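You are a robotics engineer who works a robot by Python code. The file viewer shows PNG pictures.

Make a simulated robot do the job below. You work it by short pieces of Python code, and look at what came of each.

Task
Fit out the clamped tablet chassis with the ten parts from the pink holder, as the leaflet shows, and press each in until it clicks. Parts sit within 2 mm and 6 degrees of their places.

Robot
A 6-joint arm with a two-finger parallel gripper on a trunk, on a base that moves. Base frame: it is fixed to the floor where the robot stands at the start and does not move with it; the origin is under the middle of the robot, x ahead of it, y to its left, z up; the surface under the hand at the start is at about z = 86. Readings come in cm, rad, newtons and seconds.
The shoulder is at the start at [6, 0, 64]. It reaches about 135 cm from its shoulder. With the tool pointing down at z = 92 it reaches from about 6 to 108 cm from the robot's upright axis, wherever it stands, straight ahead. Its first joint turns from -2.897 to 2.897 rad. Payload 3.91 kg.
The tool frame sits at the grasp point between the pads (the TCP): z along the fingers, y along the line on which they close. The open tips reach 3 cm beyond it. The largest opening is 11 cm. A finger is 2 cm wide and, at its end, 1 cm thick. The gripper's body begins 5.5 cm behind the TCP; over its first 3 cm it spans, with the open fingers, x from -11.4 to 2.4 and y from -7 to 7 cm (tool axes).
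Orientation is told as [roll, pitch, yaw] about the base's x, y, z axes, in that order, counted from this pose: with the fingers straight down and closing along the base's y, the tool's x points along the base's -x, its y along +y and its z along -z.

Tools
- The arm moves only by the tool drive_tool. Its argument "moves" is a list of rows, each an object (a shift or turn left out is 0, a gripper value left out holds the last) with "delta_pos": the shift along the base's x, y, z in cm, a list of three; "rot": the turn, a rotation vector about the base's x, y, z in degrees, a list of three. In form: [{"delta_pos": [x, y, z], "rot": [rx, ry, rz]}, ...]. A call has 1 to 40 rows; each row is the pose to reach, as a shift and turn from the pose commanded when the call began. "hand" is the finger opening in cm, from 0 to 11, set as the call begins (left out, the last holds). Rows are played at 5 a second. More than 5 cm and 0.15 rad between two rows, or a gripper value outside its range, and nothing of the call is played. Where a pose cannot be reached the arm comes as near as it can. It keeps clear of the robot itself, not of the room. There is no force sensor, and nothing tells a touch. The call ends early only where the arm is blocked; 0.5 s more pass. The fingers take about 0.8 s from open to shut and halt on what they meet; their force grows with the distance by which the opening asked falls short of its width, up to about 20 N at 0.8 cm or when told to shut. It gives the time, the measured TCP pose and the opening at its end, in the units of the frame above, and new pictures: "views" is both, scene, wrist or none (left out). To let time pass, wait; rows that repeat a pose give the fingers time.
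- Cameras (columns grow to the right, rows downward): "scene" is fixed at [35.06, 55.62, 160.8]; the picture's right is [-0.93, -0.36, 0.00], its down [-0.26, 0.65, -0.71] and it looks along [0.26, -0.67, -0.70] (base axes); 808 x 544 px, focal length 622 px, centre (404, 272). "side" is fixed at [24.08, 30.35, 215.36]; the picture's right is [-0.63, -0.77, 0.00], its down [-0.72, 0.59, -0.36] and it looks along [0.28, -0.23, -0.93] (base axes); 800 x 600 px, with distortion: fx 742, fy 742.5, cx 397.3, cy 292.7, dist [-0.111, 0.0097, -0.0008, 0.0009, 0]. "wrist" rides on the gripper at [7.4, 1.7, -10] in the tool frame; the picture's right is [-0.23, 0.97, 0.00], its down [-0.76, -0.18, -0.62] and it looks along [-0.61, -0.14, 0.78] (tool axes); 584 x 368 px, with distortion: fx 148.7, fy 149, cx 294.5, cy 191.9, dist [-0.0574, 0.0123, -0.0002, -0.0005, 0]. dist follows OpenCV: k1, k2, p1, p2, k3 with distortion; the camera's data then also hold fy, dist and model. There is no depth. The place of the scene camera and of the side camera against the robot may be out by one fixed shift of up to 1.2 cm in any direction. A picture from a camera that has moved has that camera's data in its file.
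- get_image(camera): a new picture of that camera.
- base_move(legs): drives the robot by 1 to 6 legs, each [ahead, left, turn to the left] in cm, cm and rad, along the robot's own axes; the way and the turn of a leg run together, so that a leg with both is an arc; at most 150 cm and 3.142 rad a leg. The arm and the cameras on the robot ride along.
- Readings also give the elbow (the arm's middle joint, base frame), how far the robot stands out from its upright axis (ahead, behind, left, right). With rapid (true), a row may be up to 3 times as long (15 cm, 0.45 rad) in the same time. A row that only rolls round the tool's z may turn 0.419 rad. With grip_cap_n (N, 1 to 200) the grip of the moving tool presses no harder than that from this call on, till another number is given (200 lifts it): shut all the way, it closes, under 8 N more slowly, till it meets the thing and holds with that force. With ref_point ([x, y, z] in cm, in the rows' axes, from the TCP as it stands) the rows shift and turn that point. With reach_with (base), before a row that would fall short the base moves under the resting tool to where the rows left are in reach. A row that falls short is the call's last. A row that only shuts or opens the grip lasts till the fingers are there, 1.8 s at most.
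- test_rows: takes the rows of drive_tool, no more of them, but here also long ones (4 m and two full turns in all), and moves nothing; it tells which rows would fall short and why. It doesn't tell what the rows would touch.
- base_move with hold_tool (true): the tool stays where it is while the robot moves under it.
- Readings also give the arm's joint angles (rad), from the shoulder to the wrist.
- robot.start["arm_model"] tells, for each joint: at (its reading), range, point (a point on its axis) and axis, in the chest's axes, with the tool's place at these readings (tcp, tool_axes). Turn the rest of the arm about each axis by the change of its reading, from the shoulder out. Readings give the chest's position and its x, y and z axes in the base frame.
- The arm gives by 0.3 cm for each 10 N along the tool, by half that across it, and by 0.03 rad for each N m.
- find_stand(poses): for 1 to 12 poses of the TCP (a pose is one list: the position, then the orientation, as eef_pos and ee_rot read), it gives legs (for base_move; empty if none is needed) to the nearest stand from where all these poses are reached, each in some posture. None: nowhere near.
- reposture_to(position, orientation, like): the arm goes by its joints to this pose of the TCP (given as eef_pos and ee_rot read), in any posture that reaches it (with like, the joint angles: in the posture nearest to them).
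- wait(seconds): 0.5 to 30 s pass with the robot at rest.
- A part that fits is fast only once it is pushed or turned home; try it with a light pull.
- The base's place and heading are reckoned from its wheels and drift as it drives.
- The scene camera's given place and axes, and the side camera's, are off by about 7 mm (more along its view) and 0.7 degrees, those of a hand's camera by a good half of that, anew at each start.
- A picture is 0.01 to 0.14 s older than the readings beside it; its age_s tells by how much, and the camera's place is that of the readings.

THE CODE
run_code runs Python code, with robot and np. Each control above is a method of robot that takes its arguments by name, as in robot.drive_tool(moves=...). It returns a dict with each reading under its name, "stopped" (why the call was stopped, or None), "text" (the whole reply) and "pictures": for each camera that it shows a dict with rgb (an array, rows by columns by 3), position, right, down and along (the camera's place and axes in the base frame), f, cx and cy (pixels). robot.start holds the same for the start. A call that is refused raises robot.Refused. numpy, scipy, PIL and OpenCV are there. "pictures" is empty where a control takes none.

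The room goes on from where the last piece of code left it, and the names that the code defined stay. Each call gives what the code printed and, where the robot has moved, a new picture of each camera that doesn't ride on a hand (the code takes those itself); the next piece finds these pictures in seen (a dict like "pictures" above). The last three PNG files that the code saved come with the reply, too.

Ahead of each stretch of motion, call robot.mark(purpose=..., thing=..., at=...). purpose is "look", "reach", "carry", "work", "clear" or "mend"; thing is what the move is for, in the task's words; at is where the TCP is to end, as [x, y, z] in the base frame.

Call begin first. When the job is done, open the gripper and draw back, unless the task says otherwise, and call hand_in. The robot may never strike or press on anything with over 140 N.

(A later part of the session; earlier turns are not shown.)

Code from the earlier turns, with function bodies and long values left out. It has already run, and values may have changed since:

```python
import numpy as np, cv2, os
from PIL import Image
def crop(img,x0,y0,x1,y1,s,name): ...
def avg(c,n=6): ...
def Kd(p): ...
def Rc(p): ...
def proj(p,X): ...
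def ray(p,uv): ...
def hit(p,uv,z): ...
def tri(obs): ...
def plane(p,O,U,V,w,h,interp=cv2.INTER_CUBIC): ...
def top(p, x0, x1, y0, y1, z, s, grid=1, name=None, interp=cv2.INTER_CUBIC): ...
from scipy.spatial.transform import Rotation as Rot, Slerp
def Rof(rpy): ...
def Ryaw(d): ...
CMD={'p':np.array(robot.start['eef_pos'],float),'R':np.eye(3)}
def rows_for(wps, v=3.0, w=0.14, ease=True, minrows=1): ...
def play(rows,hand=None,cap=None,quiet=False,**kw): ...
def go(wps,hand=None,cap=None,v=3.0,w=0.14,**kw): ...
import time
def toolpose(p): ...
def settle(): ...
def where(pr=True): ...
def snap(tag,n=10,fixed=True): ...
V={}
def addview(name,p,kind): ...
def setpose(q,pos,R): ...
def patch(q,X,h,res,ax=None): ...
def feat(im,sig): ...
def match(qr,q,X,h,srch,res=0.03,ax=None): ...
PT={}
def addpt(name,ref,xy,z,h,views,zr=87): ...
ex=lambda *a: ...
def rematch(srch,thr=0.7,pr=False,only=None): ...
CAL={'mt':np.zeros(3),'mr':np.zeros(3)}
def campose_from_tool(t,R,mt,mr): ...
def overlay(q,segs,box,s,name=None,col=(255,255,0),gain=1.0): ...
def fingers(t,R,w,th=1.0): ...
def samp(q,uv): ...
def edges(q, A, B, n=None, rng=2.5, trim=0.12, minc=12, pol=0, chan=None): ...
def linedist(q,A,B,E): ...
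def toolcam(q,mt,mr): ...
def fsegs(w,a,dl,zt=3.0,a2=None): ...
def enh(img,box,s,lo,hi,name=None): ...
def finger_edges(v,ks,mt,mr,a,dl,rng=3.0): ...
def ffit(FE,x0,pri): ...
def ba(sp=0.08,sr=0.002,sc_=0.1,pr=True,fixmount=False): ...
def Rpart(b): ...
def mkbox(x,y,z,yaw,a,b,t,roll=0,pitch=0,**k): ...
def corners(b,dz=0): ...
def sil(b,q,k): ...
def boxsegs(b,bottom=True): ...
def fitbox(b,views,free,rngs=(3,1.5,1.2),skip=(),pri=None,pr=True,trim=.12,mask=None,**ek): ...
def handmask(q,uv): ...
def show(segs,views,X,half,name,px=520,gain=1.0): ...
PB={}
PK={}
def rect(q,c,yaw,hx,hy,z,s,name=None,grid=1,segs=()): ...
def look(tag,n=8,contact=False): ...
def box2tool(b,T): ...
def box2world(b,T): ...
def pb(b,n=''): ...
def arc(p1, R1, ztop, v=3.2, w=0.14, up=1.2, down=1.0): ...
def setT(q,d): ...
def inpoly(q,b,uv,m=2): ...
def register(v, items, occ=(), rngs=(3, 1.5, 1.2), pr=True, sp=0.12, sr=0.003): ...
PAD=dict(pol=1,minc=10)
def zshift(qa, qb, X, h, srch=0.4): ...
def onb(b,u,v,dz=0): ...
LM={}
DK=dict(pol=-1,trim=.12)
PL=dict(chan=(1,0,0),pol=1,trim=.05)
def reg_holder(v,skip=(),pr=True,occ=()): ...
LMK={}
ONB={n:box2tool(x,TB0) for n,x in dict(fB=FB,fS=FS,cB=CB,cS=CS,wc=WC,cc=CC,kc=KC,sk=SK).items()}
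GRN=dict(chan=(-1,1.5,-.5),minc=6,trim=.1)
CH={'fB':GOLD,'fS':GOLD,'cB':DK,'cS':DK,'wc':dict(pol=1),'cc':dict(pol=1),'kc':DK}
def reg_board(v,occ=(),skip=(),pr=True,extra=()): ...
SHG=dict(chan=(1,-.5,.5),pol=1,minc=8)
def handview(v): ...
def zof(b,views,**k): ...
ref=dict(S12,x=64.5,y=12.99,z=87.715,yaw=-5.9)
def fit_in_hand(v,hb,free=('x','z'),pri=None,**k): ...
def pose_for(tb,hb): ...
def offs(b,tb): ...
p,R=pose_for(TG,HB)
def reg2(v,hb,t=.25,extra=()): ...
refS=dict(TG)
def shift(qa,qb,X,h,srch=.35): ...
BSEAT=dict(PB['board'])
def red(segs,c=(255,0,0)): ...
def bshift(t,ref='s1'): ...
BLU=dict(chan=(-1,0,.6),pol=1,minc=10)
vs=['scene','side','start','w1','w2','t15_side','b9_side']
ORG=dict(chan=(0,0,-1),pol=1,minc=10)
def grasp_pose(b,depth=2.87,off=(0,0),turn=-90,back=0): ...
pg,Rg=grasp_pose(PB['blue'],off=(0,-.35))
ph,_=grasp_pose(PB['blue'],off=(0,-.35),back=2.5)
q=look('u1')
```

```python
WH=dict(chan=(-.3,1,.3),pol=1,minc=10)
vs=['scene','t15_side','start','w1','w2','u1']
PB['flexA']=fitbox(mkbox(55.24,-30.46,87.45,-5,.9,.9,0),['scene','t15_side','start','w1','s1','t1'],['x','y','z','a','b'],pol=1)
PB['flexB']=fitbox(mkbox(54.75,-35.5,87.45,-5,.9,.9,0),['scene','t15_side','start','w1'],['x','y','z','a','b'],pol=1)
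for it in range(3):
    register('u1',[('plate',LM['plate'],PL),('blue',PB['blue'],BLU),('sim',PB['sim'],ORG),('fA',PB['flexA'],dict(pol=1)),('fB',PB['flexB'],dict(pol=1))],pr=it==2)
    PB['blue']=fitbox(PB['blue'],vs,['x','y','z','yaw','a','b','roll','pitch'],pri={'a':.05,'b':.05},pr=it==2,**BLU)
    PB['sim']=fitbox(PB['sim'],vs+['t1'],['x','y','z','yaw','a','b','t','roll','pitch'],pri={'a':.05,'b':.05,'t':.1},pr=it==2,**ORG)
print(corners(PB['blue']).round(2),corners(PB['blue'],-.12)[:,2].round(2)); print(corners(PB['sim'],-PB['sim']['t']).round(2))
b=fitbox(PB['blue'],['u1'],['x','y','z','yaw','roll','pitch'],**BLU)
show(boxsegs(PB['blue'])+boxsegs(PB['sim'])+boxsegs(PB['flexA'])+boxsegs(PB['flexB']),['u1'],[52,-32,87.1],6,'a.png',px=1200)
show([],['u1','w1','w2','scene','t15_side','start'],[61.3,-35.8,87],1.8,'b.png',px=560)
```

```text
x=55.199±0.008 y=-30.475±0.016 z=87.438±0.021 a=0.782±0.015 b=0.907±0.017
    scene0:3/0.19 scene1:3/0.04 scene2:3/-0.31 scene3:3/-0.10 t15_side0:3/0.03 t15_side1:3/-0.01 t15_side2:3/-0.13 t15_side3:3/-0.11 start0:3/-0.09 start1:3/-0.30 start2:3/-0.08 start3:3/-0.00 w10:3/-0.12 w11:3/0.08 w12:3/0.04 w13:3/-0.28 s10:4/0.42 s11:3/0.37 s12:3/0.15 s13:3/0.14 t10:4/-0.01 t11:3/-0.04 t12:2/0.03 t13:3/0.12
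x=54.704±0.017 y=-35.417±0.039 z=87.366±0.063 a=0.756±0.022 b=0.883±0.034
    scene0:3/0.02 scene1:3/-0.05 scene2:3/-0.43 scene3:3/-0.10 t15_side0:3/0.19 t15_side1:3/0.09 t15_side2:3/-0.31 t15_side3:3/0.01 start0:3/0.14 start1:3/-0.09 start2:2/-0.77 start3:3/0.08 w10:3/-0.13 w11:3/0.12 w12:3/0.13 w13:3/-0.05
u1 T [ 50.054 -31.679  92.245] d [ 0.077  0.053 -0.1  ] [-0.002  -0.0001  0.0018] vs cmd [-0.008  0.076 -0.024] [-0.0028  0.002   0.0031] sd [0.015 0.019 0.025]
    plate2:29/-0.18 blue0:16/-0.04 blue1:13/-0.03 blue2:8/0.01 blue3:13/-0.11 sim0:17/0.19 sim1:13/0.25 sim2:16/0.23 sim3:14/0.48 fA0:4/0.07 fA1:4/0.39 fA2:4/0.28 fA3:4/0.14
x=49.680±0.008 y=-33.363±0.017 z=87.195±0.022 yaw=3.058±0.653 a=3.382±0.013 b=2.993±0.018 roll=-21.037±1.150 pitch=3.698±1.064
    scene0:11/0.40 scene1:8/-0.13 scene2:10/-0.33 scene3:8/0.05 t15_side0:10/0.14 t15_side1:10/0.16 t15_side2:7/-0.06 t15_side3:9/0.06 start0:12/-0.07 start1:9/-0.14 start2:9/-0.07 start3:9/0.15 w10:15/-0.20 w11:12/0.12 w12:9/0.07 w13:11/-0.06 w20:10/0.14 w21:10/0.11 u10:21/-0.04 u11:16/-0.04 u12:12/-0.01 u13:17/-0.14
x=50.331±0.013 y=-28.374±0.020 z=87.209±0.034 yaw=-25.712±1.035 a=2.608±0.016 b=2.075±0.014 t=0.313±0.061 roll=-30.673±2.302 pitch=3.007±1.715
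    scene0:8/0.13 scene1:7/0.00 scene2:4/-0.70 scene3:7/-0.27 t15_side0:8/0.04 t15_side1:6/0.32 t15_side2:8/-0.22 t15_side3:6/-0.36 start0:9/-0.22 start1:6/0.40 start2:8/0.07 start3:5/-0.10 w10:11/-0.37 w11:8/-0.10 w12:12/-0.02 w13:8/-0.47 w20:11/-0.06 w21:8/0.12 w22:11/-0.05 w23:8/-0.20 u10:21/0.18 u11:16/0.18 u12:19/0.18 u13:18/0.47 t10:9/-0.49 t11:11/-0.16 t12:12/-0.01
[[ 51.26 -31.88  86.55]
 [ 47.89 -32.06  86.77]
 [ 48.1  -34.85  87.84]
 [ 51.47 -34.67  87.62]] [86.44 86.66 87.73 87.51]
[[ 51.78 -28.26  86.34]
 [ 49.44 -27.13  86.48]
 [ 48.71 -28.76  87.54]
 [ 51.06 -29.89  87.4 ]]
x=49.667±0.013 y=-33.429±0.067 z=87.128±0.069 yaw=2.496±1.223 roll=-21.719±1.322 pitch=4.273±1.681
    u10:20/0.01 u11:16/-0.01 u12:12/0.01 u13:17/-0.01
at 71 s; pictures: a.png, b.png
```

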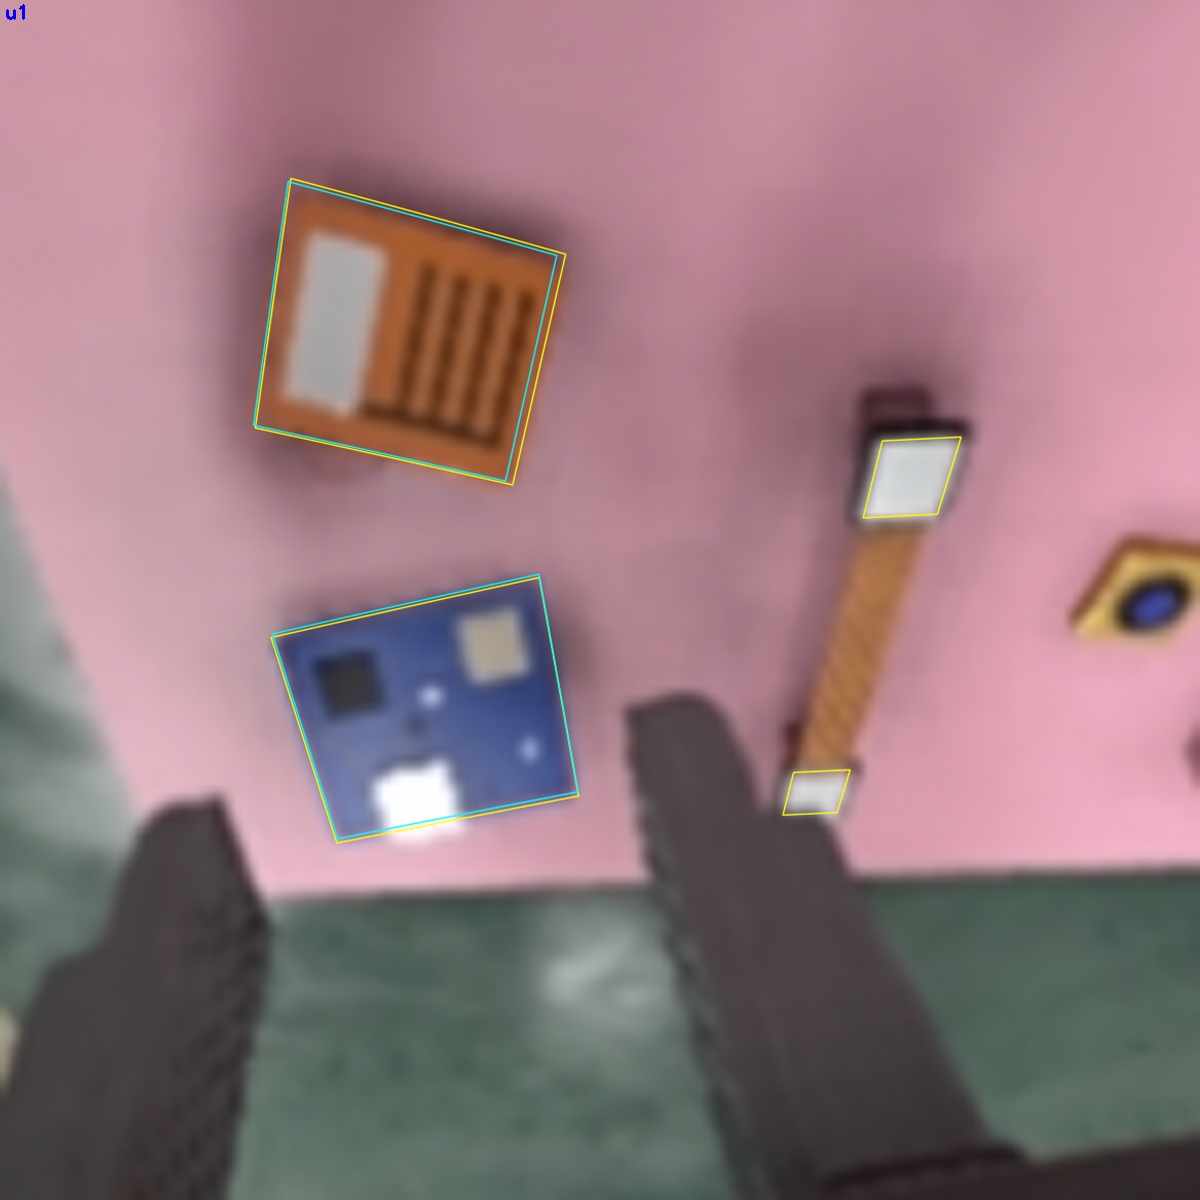

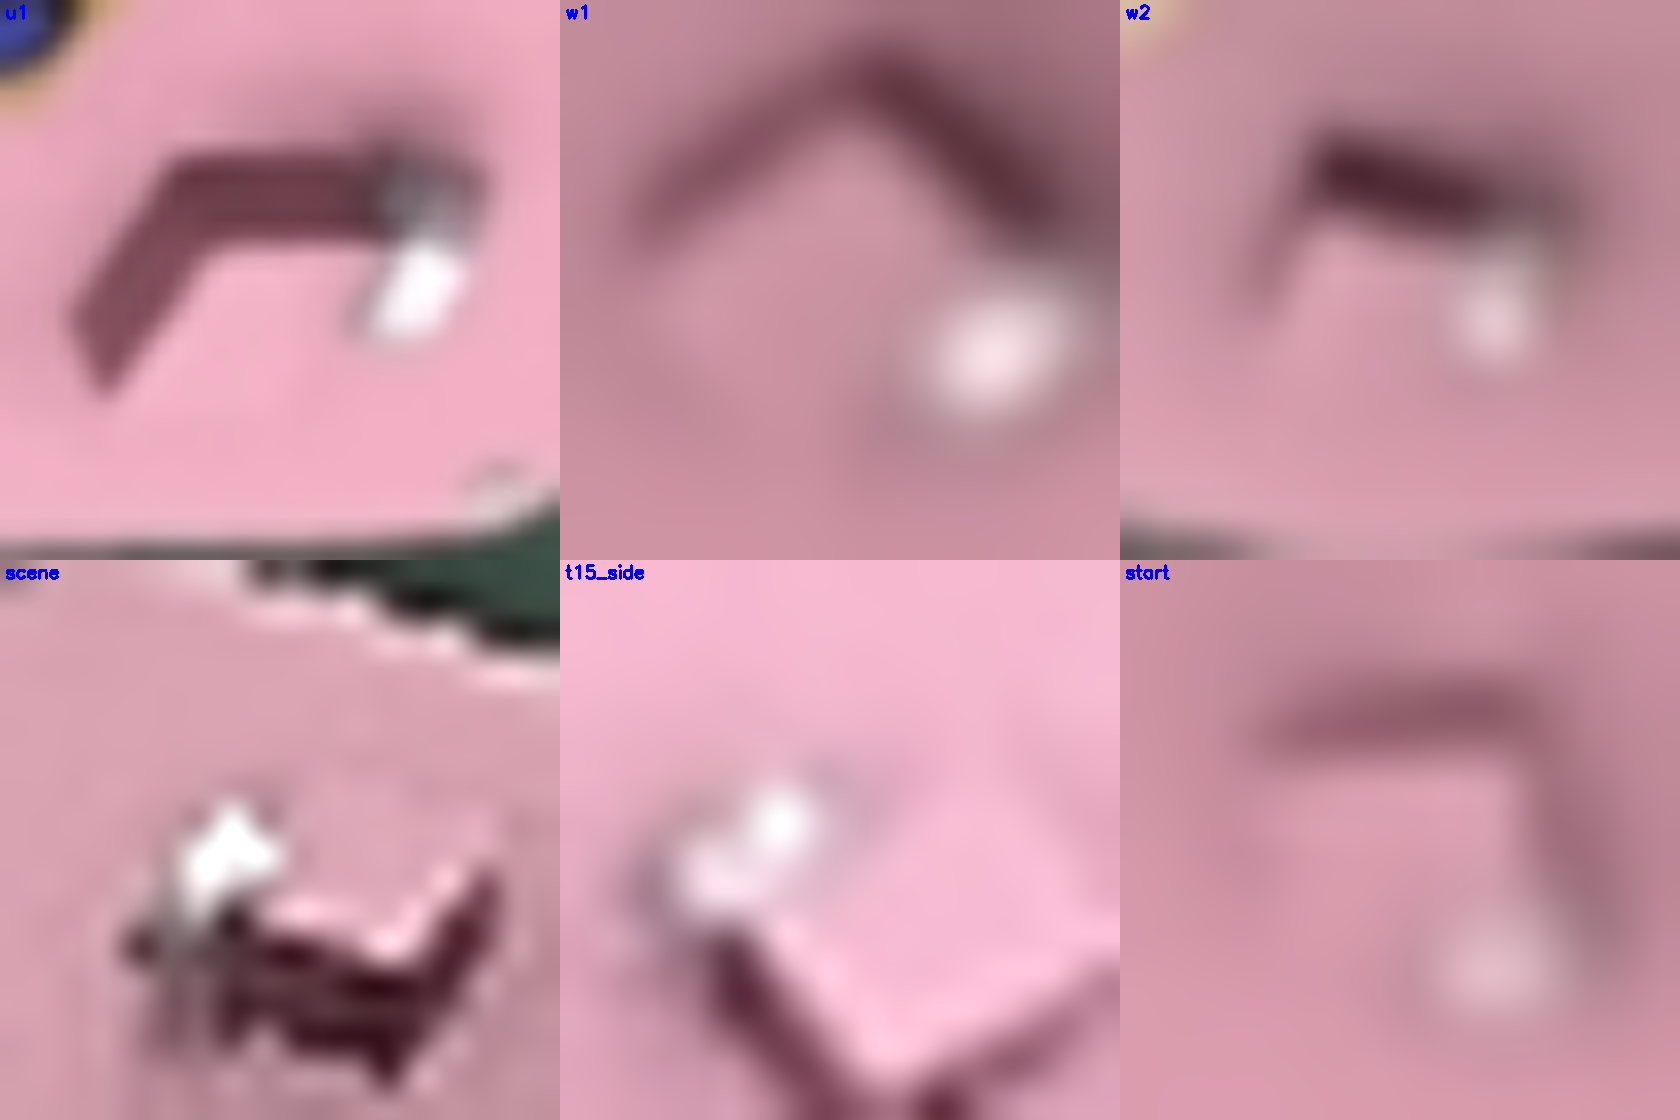

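```python
PB['blue'].update(z=87.175,y=-33.385,roll=-21.3,pitch=3.9,yaw=2.8,a=3.4,b=3.0)
pg,Rg=grasp_pose(PB['blue'],depth=2.87,off=(0,-.35))
bias=np.array([0,-.04,-.1])
go([(pg+Rg[:,2]*1.0+bias,Rg),(pg+Rg[:,2]*.35+bias,Rg),(pg+bias,Rg)],hand=4.1)
q=look('u2')
def reg3(v,names,pr=True,occ=()):
    L={'plate':(LM['plate'],PL),'blue':(PB.get('blue'),BLU),'sim':(PB.get('sim'),ORG),'flexA':(PB.get('flexA'),dict(pol=1)),'flexB':(PB.get('flexB'),dict(pol=1)),'spL':(PB.get('spL'),DK),'spR':(PB.get('spR'),DK)}
    L.update({n:(LM[n],LMK[n]) for n in LMK})
    return register(v,[(n,*L[n]) for n in names],pr=pr,occ=occ)
reg3('u2',['plate','blue','sim','flexA'])
pb(box2tool(PB['blue'],q['T']),'in hand')
show(boxsegs(PB['blue'])+fingers(*q['T'],q['w']+.18),['u2','u2_scene'],[49.7,-33.4,87.1],4,'a.png',px=840)
```

```text
t 72.0 pos [49.81, -32.44, 90.15] err [-0.03  0.26  0.28] rerr [ 0.002  0.002 -0.   ] w 4.09 stop None
settled [ 49.885 -32.643  90.21 ] err [0.05  0.057 0.34 ] rerr [ 0.0019  0.002  -0.0038]
u2 T [ 49.85  -32.646  90.103] d [-0.035 -0.003 -0.107] [-0.0023  0.0013  0.0034] vs cmd [0.015 0.054 0.233] [-0.0004  0.0033 -0.0005] sd [0.01  0.015 0.019]
    plate2:28/-0.19 blue0:19/-0.28 blue1:14/-0.10 blue2:10/-0.20 blue3:14/-0.20 sim0:20/0.07 sim1:5/0.23 sim2:15/-0.08 sim3:15/0.55 flexA0:5/0.12 flexA1:5/0.37 flexA2:5/0.60 flexA3:5/0.27
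in hand x=-0.387 y=0.004 z=-3.000 yaw=89.957 roll=0.013 pitch=-0.187 a=3.400 b=3.000 t=0.120
at 72 s; pictures: scene, side, a.png
```

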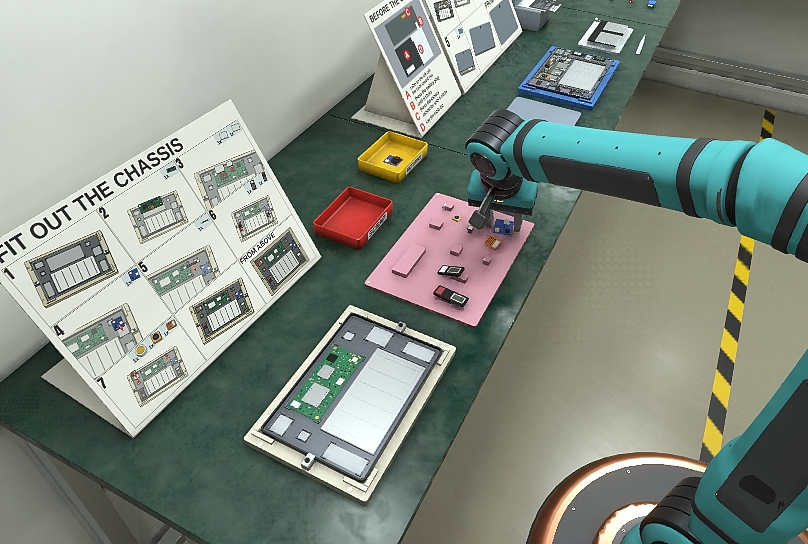

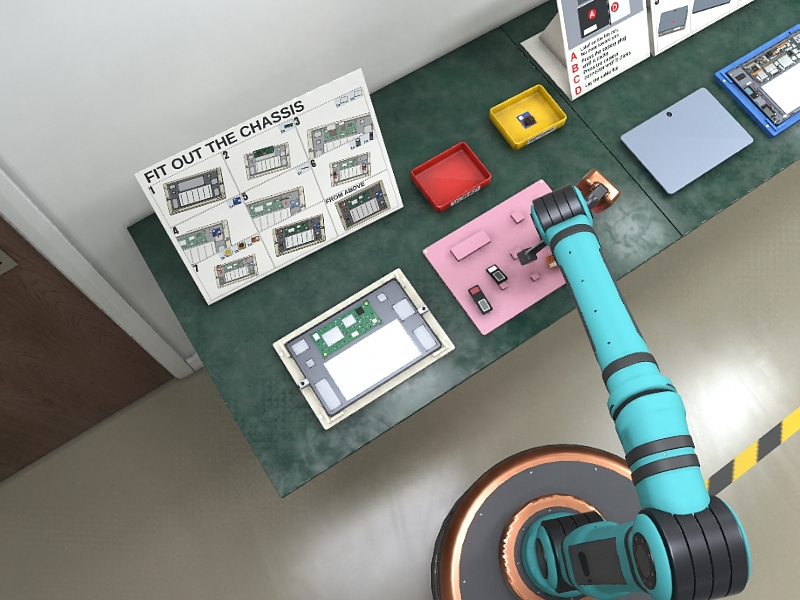

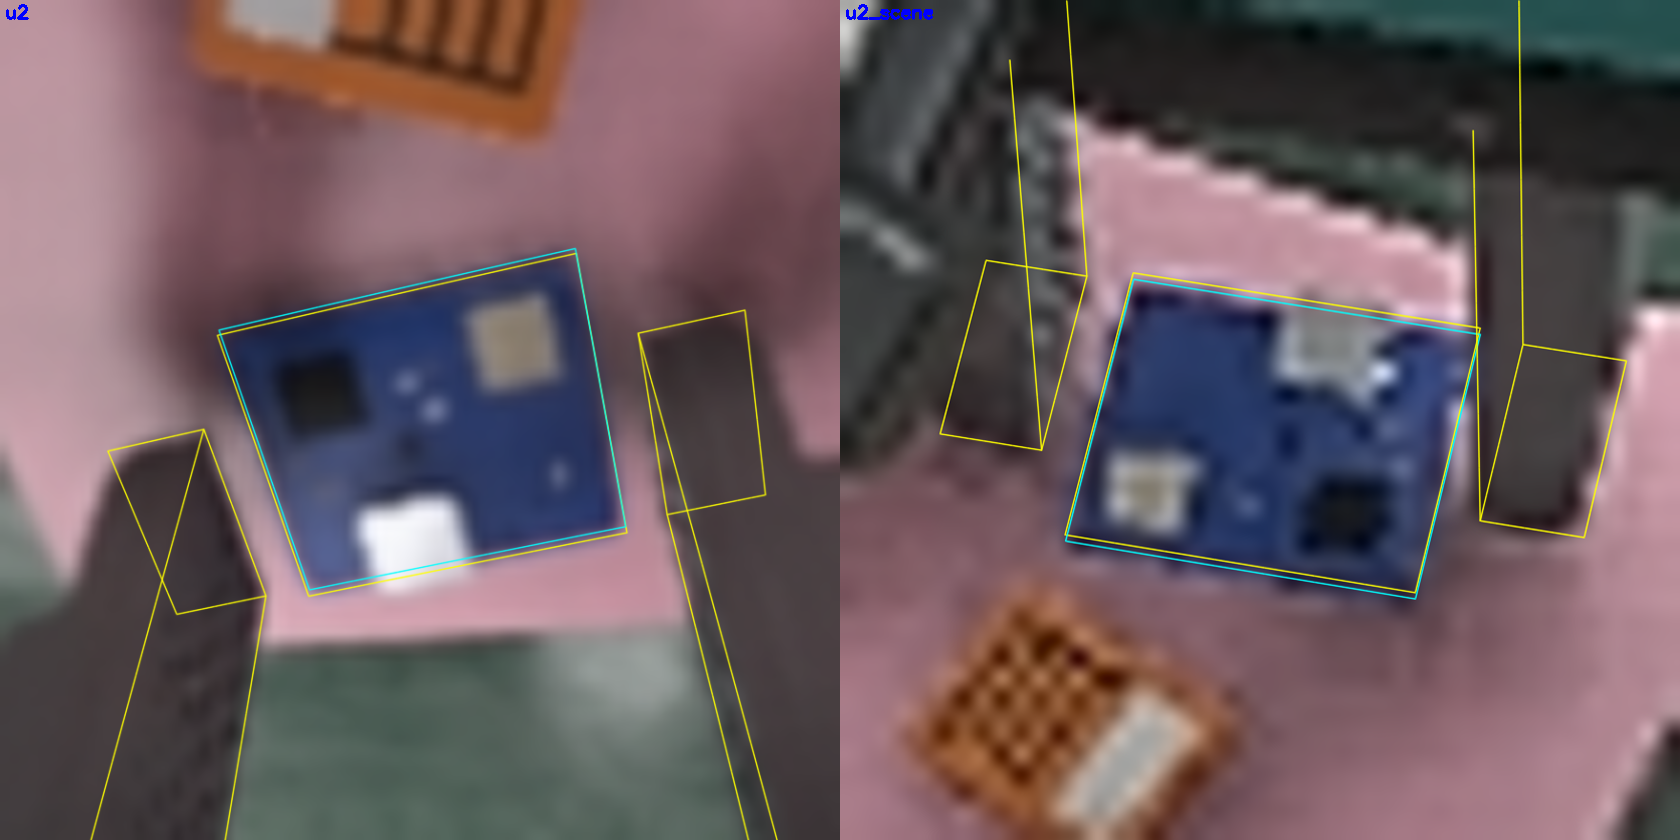

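```python
go([(CMD['p']-Rg[:,2]*.2+[0,-.02,0],Rg)])
play([(CMD['p'],Rg)],hand=0,cap=8)
q=look('u3'); reg3('u3',['plate','sim','flexA'])
HB=box2tool(PB['blue'],q['T']); pb(HB,'expected')
c=handview('u3')
HB=fitbox(dict(HB,y=0,yaw=90),[c],['x','z','roll','pitch'],pri={'z':.05,'roll':1.5,'pitch':1.5},**BLU)
show(boxsegs(box2world(HB,q['T'])),['u3','u3_scene'],[49.7,-33.4,87.1],4,'a.png',px=840)
```

```text
t 72.5 pos [49.78, -32.55, 90.14] err [-0.05  0.24  0.46] rerr [ 0.002  0.002 -0.   ] w 4.09 stop None
t 73.4 pos [49.79, -32.52, 90.1] err [-0.04  0.27  0.42] rerr [-0.004  0.002 -0.003] w 3.36 stop None
settled [ 49.823 -32.648  89.931] err [-0.003  0.146  0.247] rerr [-0.0029  0.002  -0.0021]
u3 T [ 49.804 -32.698  89.916] d [-0.019 -0.05  -0.015] [-0.0026  0.0003  0.0015] vs cmd [-0.022  0.095  0.232] [-0.0055  0.0024 -0.0006] sd [0.012 0.018 0.025]
    plate2:28/-0.24 sim0:21/-0.06 sim1:15/0.34 sim2:15/-0.31 sim3:17/0.34 flexA0:5/0.08 flexA1:5/0.45 flexA2:5/0.61 flexA3:5/0.26
expected x=-0.378 y=0.037 z=-2.803 yaw=89.997 roll=0.303 pitch=-0.160 a=3.400 b=3.000 t=0.120
x=-0.444±0.018 z=-2.841±0.033 roll=1.093±0.650 pitch=0.359±0.901
    u30:24/-0.03 u31:3/-0.02 u32:14/-0.03 u33:3/-0.06
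at 73 s; pictures: scene, side, a.png
```

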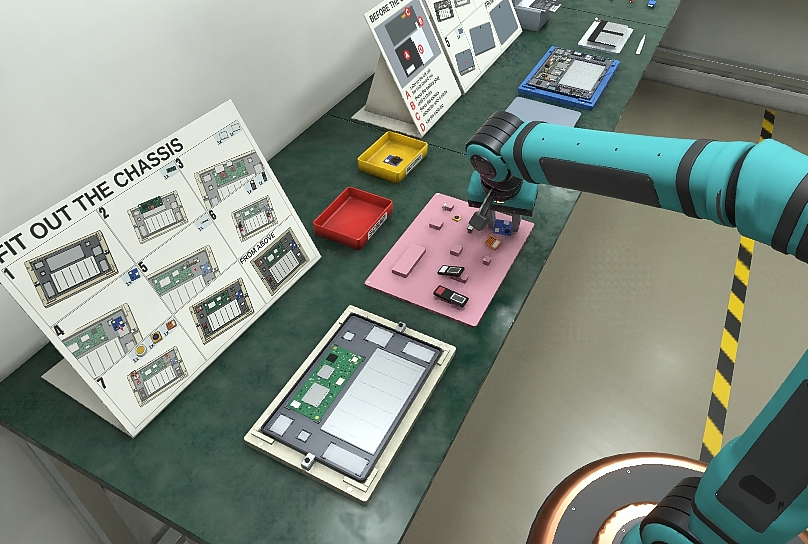

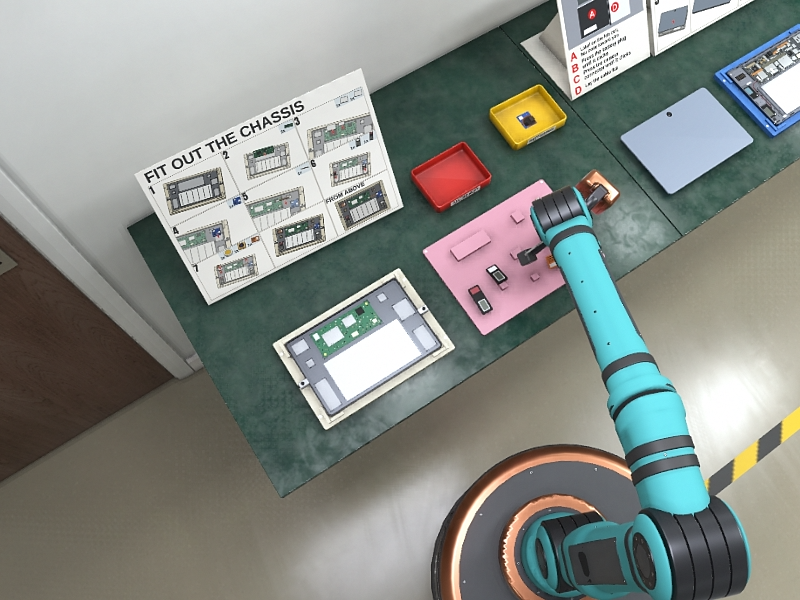

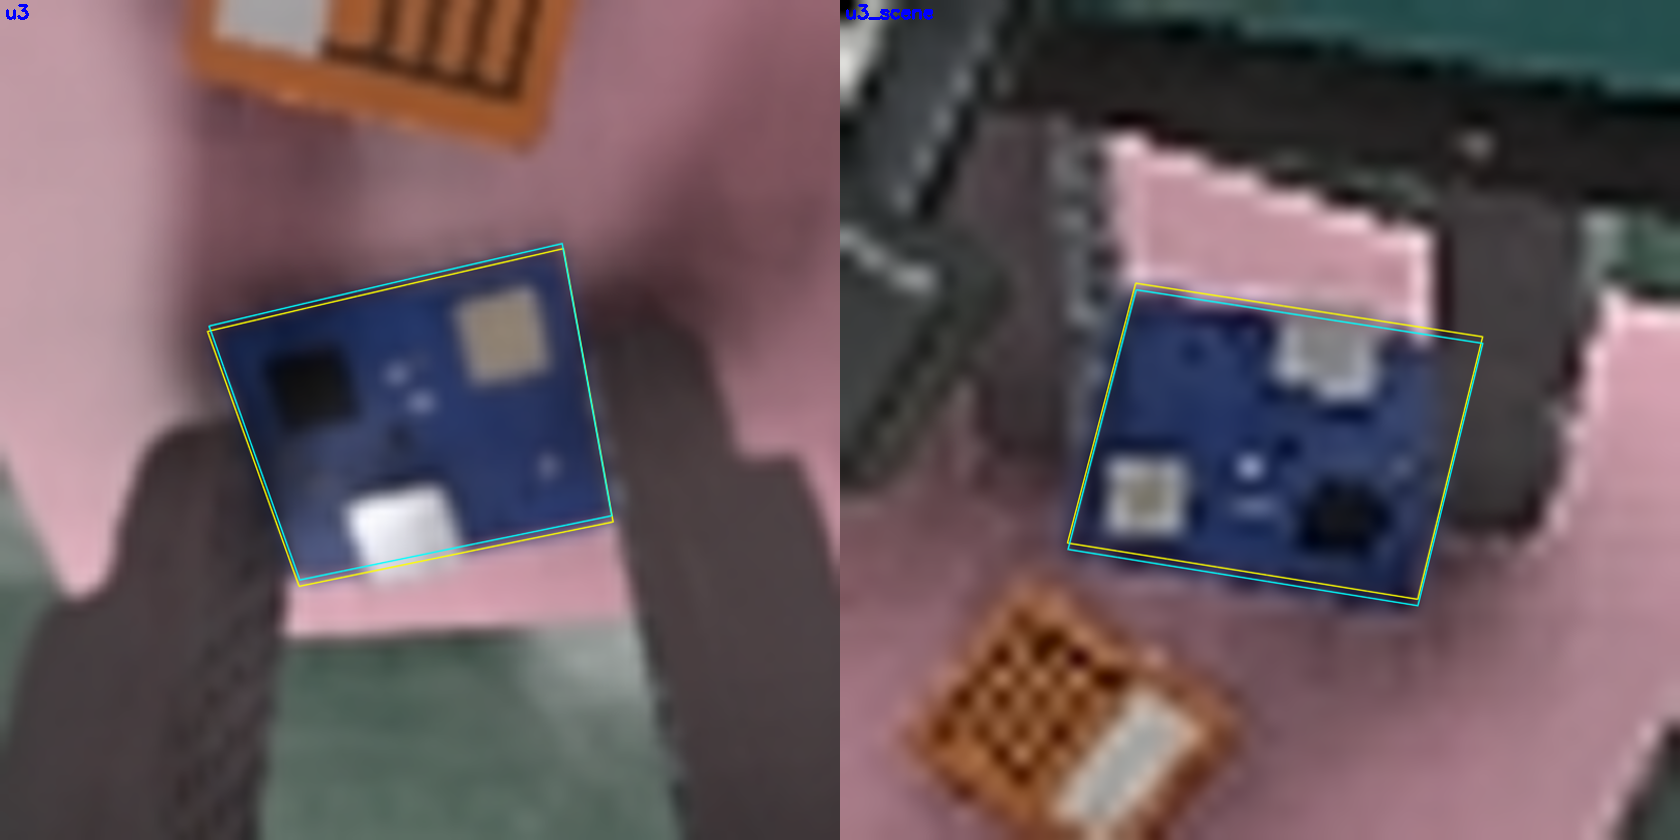

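```python
def sync():
    for n,q in V.items():
        for c in('scene','side'):
            if n.endswith('_'+c):
                for k in('position','right','down','along'): q[k]=V[c][k]
reg_board('u0',skip=['fB','cB','fS','cS','wc'],extra=[('blue',PK['blue'],PAD),('cam',PK['cam'],PAD),('spR',PK['spR'],PAD)])
def addpt2(name,ref,X,h,views):
    uv=proj(V[ref],np.array(X,float)); PT[name]=dict(ref=ref,uv=uv,X=np.array(X,float),h=h,views=views,obs={ref:uv})
def rematch(srch,thr=0.7,pr=False,only=None):
    for n,d in PT.items():
        if only is not None and not n.startswith(only): continue
        qr=V[d['ref']]; X=hit(qr,d['uv'],d['X'][2])[0]; d['obs']={d['ref']:d['uv']}; s=''
        for v in d['views']:
            if v==d['ref']: continue
            uv,c=match(qr,V[v],X,d['h'],srch)
            s+=f' {v}:{c:.2f}'
            if c>thr: d['obs']['scene' if v.endswith('scene') else 'side' if v.endswith('side') else v]=uv
        if pr: print(n,s)
F=['u1_scene','u1_side']; F0=['scene','side']
for n in [n for n in PT if n.startswith('pk_')]: del PT[n]
B=BSEAT
addpt2('c_dotA','b9',onb(B,-2.1,5.65),.45,F+['t15','b81','s10','s16'])
addpt2('c_wc','b9',onb(B,1.6,5.36,.15),.75,F+['t15','b81','s10','s16'])
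addpt2('c_cc','b9',onb(B,-1.82,-.81,.15),.8,F+['t15','u0','s10','s16'])
addpt2('c_sk','u0',onb(B,-1.62,-5.2,.13),.75,F+['t15','b9','b81'])
addpt2('c_kc','u0',onb(B,1.49,-3.88,.12),.9,F+['t15','t14'])
addpt2('c_dotB','u0',onb(B,2.1,-5.65),.45,F+['t15'])
addpt2('c_tex1','b9',onb(B,-.3,4.9,.05),.5,['t15','b81','s10','s16'])
addpt2('c_tex2','u0',onb(B,-.3,-3.2,.05),.7,F+['t15','b9','b81'])
for n,refv,vs,h in [('blue','u0',['start'],2.0),('cam','u0',['start'],1.0),('spR','u0',['start'],2.4),('coin','b9',['start','t15','b81','s10','s16'],1.0),('sim','b9',['t15','b81','s10','s16'],1.5)]:
    addpt2('c_p'+n,refv,[PK[n]['x'],PK[n]['y'],87.37],h,F+vs)
cs=corners(PK['bay'])
addpt2('c_bay0','b9',[*cs[0][:2],87.37],.6,F+['start','t15','b81','s10','s16'])
addpt2('c_bay1','b9',[*cs[1][:2],87.37],.6,F+['start','t15','b81','s10','s16'])
addpt2('c_bay2','u0',[*cs[2][:2],87.37],.6,F+['start'])
addpt2('c_bay3','u0',[*cs[3][:2],87.37],.6,F+['start'])
cs=corners(PK['spL'])
for k in range(4): addpt2(f'c_spL{k}','b9',[*cs[k][:2],87.37],.5,F+['t15','b81','s10','s16'])
rematch(.35,.8,pr=True,only='c_')
```

```text
u0 T [60.047 -0.996 93.928] d [ 0.019 -0.017 -0.082] [-0.0002 -0.0043  0.0018] vs cmd [-0.153  0.004 -0.072] [ 0.0027 -0.0054  0.0019] sd [0.018 0.02  0.019]
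    bd1:19/-0.06 bd2:38/-0.19 bd3:15/-0.08 cc1:12/-0.14 cc2:5/-0.37 cc3:11/0.11 kc0:11/-0.68 kc1:13/-0.09 kc2:11/-0.10 kc3:14/-0.10 blue0:15/-0.26 blue1:12/0.06 blue2:14/-0.04 blue3:13/-0.19 cam0:7/0.10 cam1:6/0.07 cam2:6/-0.17 cam3:7/-0.14 spR0:18/-0.32 spR1:9/-0.03 spR2:15/0.11 spR3:9/0.00
c_dotA  u1_scene:0.94 u1_side:0.97 t15:0.99 b81:0.96 s10:0.83 s16:0.86
c_wc  u1_scene:0.98 u1_side:0.99 t15:0.99 b81:0.99 s10:0.99 s16:0.99
c_cc  u1_scene:0.97 u1_side:0.98 t15:0.98 u0:0.77 s10:0.85 s16:0.88
c_sk  u1_scene:0.89 u1_side:0.94 t15:0.88 b9:0.90 b81:0.77
c_kc  u1_scene:0.97 u1_side:0.97 t15:0.85 t14:0.86
c_dotB  u1_scene:0.97 u1_side:0.97 t15:0.69
c_tex1  t15:0.95 b81:0.96 s10:0.74 s16:0.57
c_tex2  u1_scene:0.84 u1_side:0.89 t15:0.91 b9:0.89 b81:0.95
c_pblue  u1_scene:0.96 u1_side:0.95 start:0.98
c_pcam  u1_scene:0.93 u1_side:0.94 start:0.94
c_pspR  u1_scene:0.92 u1_side:0.85 start:0.95
c_pcoin  u1_scene:0.65 u1_side:0.55 start:0.43 t15:0.98 b81:0.95 s10:0.72 s16:0.72
c_psim  u1_scene:0.67 u1_side:0.67 t15:0.88 b81:0.83 s10:0.00 s16:0.68
c_bay0  u1_scene:0.90 u1_side:0.96 start:0.96 t15:0.99 b81:0.98 s10:0.94 s16:0.95
c_bay1  u1_scene:0.92 u1_side:0.96 start:0.96 t15:0.99 b81:0.99 s10:0.99 s16:0.98
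c_bay2  u1_scene:0.93 u1_side:0.92 start:0.96
c_bay3  u1_scene:0.92 u1_side:0.97 start:0.96
c_spL0  u1_scene:0.87 u1_side:0.96 t15:0.99 b81:0.99 s10:0.98 s16:0.98
c_spL1  u1_scene:0.84 u1_side:0.90 t15:1.00 b81:1.00 s10:0.99 s16:0.99
c_spL2  u1_scene:0.83 u1_side:0.92 t15:1.00 b81:1.00 s10:1.00 s16:1.00
c_spL3  u1_scene:0.89 u1_side:0.96 t15:0.99 b81:0.98 s10:0.98 s16:0.98
at 73 s; pictures: none, as the robot has not moved
```

```python
for v in('b81','s10','s16','t14'): V[v]['contact']=True
import copy
BACK=dict(CAL=copy.deepcopy(CAL),d={v:V[v]['d'].copy() for v in V if 'd' in V[v]},PT=copy.deepcopy(PT))
t0=time.time(); ba(sp=.1,sc_=.09,pr=False); sync(); rematch(.25,.8,only='c_'); ba(sp=.1,sc_=.09); sync(); print(time.time()-t0)
for n,d in PT.items(): print(n,d['X'].round(2),len(d['obs']),end='; ')
```

```text
cost 139.1 mount [-0.713 -0.14   0.535] [0.047 0.026 0.073] [ 0.0027  0.0016 -0.0036] [0.002  0.0017 0.001 ] [0.974 0.089]
start [ 0.063 -0.041 -0.015] [ 0.0005 -0.0026  0.0007] n 19 med 0.15 vs cmd [ 0.063 -0.041 -0.015] [-0.0005 -0.0006  0.0007]
w1 [ 0.059 -0.052 -0.053] [-0.0021  0.0007  0.0011] n 12 med 0.08 vs cmd [-0.055  0.055  0.022] [ 0.0024 -0.0002  0.0004]
w2 [0.078 0.064 0.115] [0.0019 0.0004 0.0006] n 11 med 0.07 vs cmd [-0.151 -0.083  0.022] [ 0.0032 -0.0015  0.0002]
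w3b [0.027 0.034 0.061] [-0.0002 -0.0005  0.0014] n 9 med 0.05 vs cmd [-0.038  0.073 -0.065] [-0.001   0.0015  0.0007]
b81 [ 0.029  0.028 -0.058] [-0.001  -0.0004 -0.0002] n 12 med 0.05 vs cmd [-0.113 -0.041  0.837] [-0.0024  0.0008 -0.002 ]
b9 [ 0.096 -0.028  0.036] [-0.0004 -0.0012 -0.0002] n 14 med 0.1 vs cmd [-0.151  0.001  0.105] [-0.0008  0.0002 -0.0009]
s10 [ 0.037 -0.099 -0.138] [ 0.0008  0.0014 -0.0003] n 9 med 0.09 vs cmd [-0.042 -0.011  0.055] [-0.0013  0.0032 -0.0021]
s16 [ 0.079  0.033 -0.019] [ 0.0008  0.0009 -0.0018] n 9 med 0.1 vs cmd [-0.053 -0.065  0.124] [-0.0013  0.0032 -0.0027]
t14 [-0.017 -0.007  0.008] [-0.  0. -0.] n 1 med 0.0 vs cmd [-0.036 -0.157  0.607] [ 0.0001 -0.001  -0.0022]
t15 [ 0.123  0.095 -0.032] [ 0.0006 -0.0007  0.0008] n 15 med 0.08 vs cmd [ 0.014 -0.027 -0.069] [ 0.0004 -0.0011 -0.0019]
u0 [ 0.01  -0.011  0.039] [ 0.0002  0.0008 -0.0016] n 9 med 0.04 vs cmd [-0.161  0.01   0.049] [ 0.0031 -0.0003 -0.0015]
scene [ 0.454  0.279 -0.477] [-0.0081 -0.01    0.0112] n 31 med 0.1 
side [ 0.342 -0.383 -0.052] [-0.0037  0.0033  0.0036] n 31 med 0.07 
37.0497772693634
dotA [ 60.76 -12.8   87.39] 5; chipB [ 62.61 -15.94  87.56] 5; chipS [ 63.08 -20.03  87.57] 6; connW [ 64.36 -13.53  87.53] 5; connC [ 60.43 -19.36  87.53] 6; sock [ 60.23 -23.75  87.53] 5; dotB [ 63.92 -24.55  87.41] 4; chipK [ 63.54 -22.73  87.42] 5; scr1 [ 67.27 -11.25  86.41] 5; scr2 [ 64.48 -39.08  86.39] 3; red [ 55.07 -12.91  87.64] 5; cam [ 58.71 -33.15  86.84] 5; flexA [ 55.27 -30.44  87.45] 4; hc1 [47.93 -9.02 86.43] 4; hc2 [ 45.01 -37.51  86.28] 3; c_dotA [62.71 15.97 87.54] 7; c_wc [66.35 15.31 87.67] 7; c_cc [62.34  9.55 87.69] 6; c_sk [62.05  5.19 87.67] 5; c_kc [65.29  6.17 87.58] 5; c_dotB [65.69  4.35 87.58] 3; c_tex1 [64.42 15.04 87.53] 3; c_tex2 [63.57  7.03 87.62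] 6; c_pblue [60.52 -0.37 87.47] 4; c_pcam [64.9   1.25 87.35] 4; c_pspR [53.87  0.12 87.43] 4; c_pcoin [63.13 19.1  87.41] 3; c_psim [66.67 18.65 87.87] 3; c_bay0 [61.57 17.34 87.38] 8; c_bay1 [53.49 18.17 87.31] 8; c_bay2 [51.81  2.67 87.42] 4; c_bay3 [59.92  1.81 87.45] 4; c_spL0 [59.53 20.94 87.31] 7; c_spL1 [53.95 21.5  87.36] 7; c_spL2 [53.73 19.28 87.37] 7; c_spL3 [59.3  18.66 87.34] 7;
at 73 s; pictures: none, as the robot has not moved
```

```python
# rigid move of the board from the holder to the chassis, from matched points
prs=[('dotA','c_dotA'),('connW','c_wc'),('connC','c_cc'),('sock','c_sk'),('chipK','c_kc'),('dotB','c_dotB')]
B0=fitbox(mkbox(62.34,-18.7,87.38,-5.5,5.205,12.418,.053),['scene','side','start','w1','w2','w3b'],['x','y','z','yaw','a','b'],chan=(1,-1,0))
TB0=(np.array([B0[k] for k in 'xyz']),Ryaw(B0['yaw']))
PB['board']=fitbox(dict(BSEAT,z=87.53,a=B0['a'],b=B0['b']),['b9','t15','u0','b81','s10','s16','u1_scene','u1_side'],['x','y','yaw'],**GRN)
BSEAT=dict(PB['board']); TB=(np.array([BSEAT[k] for k in 'xyz']),Ryaw(BSEAT['yaw']))
for n in('wc','cc','kc','sk'):
    PK[n]=fitbox(box2world(ONB[n],TB),['b9','t15','u0','b81'],['x','y','z'],pri={'z':.03},**dict(CH.get(n,dict(pol=1)))); pb(box2tool(PK[n],TB),n); pb(ONB[n],'  was')
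ZF=87.40
for n,vs in dict(blue=['u0'],cam=['u0'],spR=['u0'],spL=['b9','t15','b81','s10','s16'],sim=['b9','t15','b81'],coin=['b9','t15','b81'],bay=['b9','t15','u0']).items():
    PK[n].update(z=ZF,yaw=BSEAT['yaw'])
    print(n); a=fitbox(PK[n],['scene','side'],['x','y','a','b'],pol=1,trim=.3,rngs=(1.5,1.2))
    PK[n]=fitbox(PK[n],vs,['x','y','a','b'],pol=1,trim=.3 if n not in('bay',) else .1,rngs=(1.5,1.2),minc=8); pb(box2tool(PK[n],TB),'  on chassis')
im=rect(V['u0'],onb(BSEAT,-3.5,-8.5),BSEAT['yaw'],8,5.5,ZF,100,grid=0,segs=red(sum([boxsegs(PK[n]) for n in('blue','cam','spR','sk')],[])))
Image.fromarray(im).save('a.png')
```

```text
x=62.336±0.007 y=-18.699±0.006 z=87.383±0.015 yaw=-5.398±0.106 a=5.180±0.012 b=12.401±0.014
    scene0:18/-0.01 scene1:33/0.02 scene2:17/-0.06 scene3:33/-0.01 side0:16/0.05 side1:39/0.01 side2:16/0.04 side3:39/0.06 start0:5/0.02 start1:35/-0.08 start2:13/-0.10 start3:30/-0.00 w10:22/-0.12 w11:40/-0.02 w12:17/-0.04 w13:32/-0.13 w20:32/0.03 w21:40/0.01 w22:22/-0.05 w23:40/-0.09 w3b0:35/-0.02 w3b1:40/0.04 w3b2:23/0.14 w3b3:40/0.13
x=64.197±0.004 y=10.142±0.004 yaw=-5.929±0.054
    b90:40/-0.11 b91:40/-0.01 b92:19/-0.16 b93:24/0.14 t150:40/0.01 t151:28/0.11 t152:21/-0.12 t153:19/0.07 u01:20/0.05 u02:38/-0.65 u03:15/0.02 b810:40/-0.10 b811:23/0.01 b812:13/-0.48 b813:13/0.02 s100:40/-0.15 s101:16/0.01 s103:4/-0.09 s160:40/-0.08 s161:16/-0.07 s163:5/-0.23 u1_scene0:23/0.09 u1_scene1:40/-0.02 u1_scene2:21/-0.09 u1_scene3:40/0.09 u1_side0:18/0.23 u1_side1:40/0.08 u1_side2:17/-0.13 u1_side3:40/0.07
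x=66.345±0.004 y=15.307±0.004 z=87.663±0.025
    b90:9/-0.08 b91:7/0.04 b92:9/-0.21 b93:8/-0.01 t150:9/-0.12 t151:7/-0.12 t152:9/-0.17 t153:8/-0.03 b810:10/-0.12 b811:8/0.02 b812:10/-0.04 b813:8/-0.08
wc x=1.602 y=5.359 z=0.133 yaw=0.000 roll=0.000 pitch=0.000 a=1.226 b=0.917 t=0.000
  was x=1.600 y=5.366 z=0.152 yaw=0.000 roll=0.000 pitch=0.000 a=1.226 b=0.917 t=0.000
x=62.334±0.005 y=9.583±0.005 z=87.713±0.012
    b90:4/-0.16 b91:6/0.10 b92:4/0.27 b93:6/0.08 t150:4/-0.05 t151:6/-0.05 t152:4/-0.16 t153:6/0.10 u01:15/0.09 u02:6/-0.10 u03:13/-0.12 b812:4/-0.09 b813:6/0.15
cc x=-1.796 y=-0.749 z=0.183 yaw=0.000 roll=0.000 pitch=0.000 a=0.798 b=1.209 t=0.000
  was x=-1.818 y=-0.809 z=0.160 yaw=0.000 roll=0.000 pitch=0.000 a=0.798 b=1.209 t=0.000
x=65.293±0.005 y=6.164±0.008 z=87.622±0.012
    b91:6/-0.24 b92:2/-0.10 t150:5/0.05 t151:6/0.01 t152:5/0.07 u00:11/-0.51 u01:14/-0.01 u02:10/-0.19 u03:14/-0.12 b810:4/-0.03 b811:5/-0.02 b812:4/0.00
kc x=1.500 y=-3.844 z=0.092 yaw=0.000 roll=0.000 pitch=0.000 a=1.405 b=1.437 t=0.000
  was x=1.492 y=-3.879 z=0.116 yaw=0.000 roll=0.000 pitch=0.000 a=1.405 b=1.437 t=0.000
x=62.073±0.006 y=5.180±0.006 z=87.647±0.012
    b90:3/-0.08 b91:3/-0.11 b92:3/-0.06 b93:3/0.24 t150:3/-0.10 t151:3/0.00 t152:3/0.15 t153:3/-0.15 u00:5/0.09 u01:6/0.12 u02:5/0.14 u03:6/0.06 b810:3/0.10 b811:2/0.04 b812:3/-0.08 b813:3/0.12
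sk x=-1.600 y=-5.155 z=0.117 yaw=0.000 roll=0.000 pitch=0.000 a=0.711 b=0.799 t=0.000
  was x=-1.622 y=-5.207 z=0.134 yaw=0.000 roll=0.000 pitch=0.000 a=0.711 b=0.799 t=0.000
blue
x=60.530±0.014 y=-0.399±0.016 a=3.311±0.028 b=2.899±0.032
    scene0:6/-0.04 scene1:5/0.02 scene2:6/0.11 scene3:5/0.01 side0:5/0.05 side1:5/-0.11 side2:5/-0.07 side3:5/-0.07
x=60.472±0.009 y=-0.408±0.009 a=3.339±0.018 b=2.948±0.017
    u00:10/0.02 u01:8/-0.01 u02:9/-0.01 u03:8/0.02
  on chassis x=-2.616 y=-10.878 z=-0.130 yaw=0.000 roll=0.000 pitch=0.000 a=3.339 b=2.948 t=0.000
cam
x=64.885±0.015 y=1.291±0.017 a=1.332±0.031 b=1.319±0.033
    scene0:3/0.02 scene1:3/0.02 scene2:3/-0.05 scene3:3/0.02 side0:3/-0.02 side1:3/-0.00 side2:3/0.09 side3:3/-0.02
x=64.876±0.007 y=1.291±0.007 a=1.340±0.015 b=1.321±0.015
    u00:4/0.01 u01:4/0.00 u02:4/-0.01 u03:4/0.00
  on chassis x=1.589 y=-8.734 z=-0.130 yaw=0.000 roll=0.000 pitch=0.000 a=1.340 b=1.321 t=0.000
spR
x=53.911±0.013 y=0.124±0.015 a=4.415±0.026 b=2.219±0.030
    scene0:9/0.04 scene1:4/0.06 scene2:9/-0.06 scene3:4/0.02 side0:7/-0.04 side1:4/-0.03 side2:7/0.06 side3:3/-0.03
x=53.883±0.010 y=0.112±0.009 a=4.441±0.020 b=2.259±0.018
    u00:12/0.01 u01:6/-0.00 u02:11/-0.01 u03:6/0.02
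  on chassis x=-9.223 y=-11.042 z=-0.130 yaw=0.000 roll=0.000 pitch=0.000 a=4.441 b=2.259 t=0.000
spL
x=56.565±0.011 y=20.125±0.013 a=5.606±0.023 b=2.225±0.027
    scene0:14/0.09 scene1:5/0.04 scene2:13/-0.10 scene3:5/0.03 side0:10/-0.26 side1:4/-0.01 side2:10/0.07 side3:4/-0.04
x=56.625±0.004 y=20.078±0.002 a=5.618±0.007 b=2.209±0.005
    b90:21/-0.16 b91:12/0.16 b92:19/0.16 b93:12/-0.21 t150:21/0.02 t151:12/0.08 t152:19/-0.01 t153:12/-0.08 b810:23/-0.04 b811:13/-0.02 b812:20/0.06 b813:13/0.02 s100:20/0.10 s101:11/-0.16 s102:18/-0.15 s103:11/0.15 s160:20/0.10 s161:11/-0.09 s162:18/-0.11 s163:11/0.12
  on chassis x=-8.558 y=9.100 z=-0.130 yaw=0.000 roll=0.000 pitch=0.000 a=5.618 b=2.209 t=0.000
sim
x=66.670±0.013 y=18.771±0.014 a=2.005±0.025 b=2.622±0.028
    scene0:4/0.06 scene1:6/-0.01 scene2:4/-0.02 scene3:6/-0.00 side0:3/-0.22 side1:4/0.00 side2:3/0.10 side3:4/-0.03
x=66.700±0.445 y=18.730±0.046 a=2.021±0.894 b=2.594±0.006
    b90:7/-0.12 b92:8/0.03 b93:16/-0.01 t150:9/-0.00 t152:9/-0.09 t153:16/-0.01 b810:5/0.55 b812:10/-0.01 b813:18/0.02
  on chassis x=1.603 y=8.800 z=-0.130 yaw=0.000 roll=0.000 pitch=0.000 a=2.021 b=2.594 t=0.000
coin
x=63.083±0.014 y=19.134±0.015 a=1.212±0.028 b=1.207±0.030
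    scene0:3/0.07 scene1:3/0.01 scene2:3/-0.03 scene3:3/-0.01 side0:3/-0.15 side1:3/-0.05 side2:3/0.05 side3:3/-0.01
x=63.110±0.003 y=19.118±0.003 a=1.195±0.007 b=1.238±0.006
    b90:5/-0.12 b91:7/0.03 b92:4/-0.02 b93:7/0.06 t150:5/0.07 t151:7/-0.01 t152:5/-0.14 t153:7/-0.04 b810:5/0.03 b811:7/-0.02 b812:5/0.19 b813:7/0.00
  on chassis x=-2.008 y=8.815 z=-0.130 yaw=0.000 roll=0.000 pitch=0.000 a=1.195 b=1.238 t=0.000
bay
x=56.692±0.014 y=9.984±0.014 a=8.112±0.028 b=15.711±0.028
    scene0:19/0.01 scene1:33/-0.10 scene2:17/-0.07 scene3:33/-0.07 side0:14/-0.03 side1:29/0.14 side2:14/0.09 side3:28/0.15
x=56.725±0.005 y=9.949±0.006 a=8.095±0.011 b=15.645±0.012
    b90:40/-0.09 b91:40/-0.06 b92:5/-0.09 b93:29/0.02 t150:40/0.07 t151:40/0.01 t152:7/-0.14 t153:25/0.01 u01:29/0.08 u02:40/0.08 u03:23/0.02
  on chassis x=-7.412 y=-0.964 z=-0.130 yaw=0.000 roll=0.000 pitch=0.000 a=8.095 b=15.645 t=0.000
at 73 s; pictures: a.png
```

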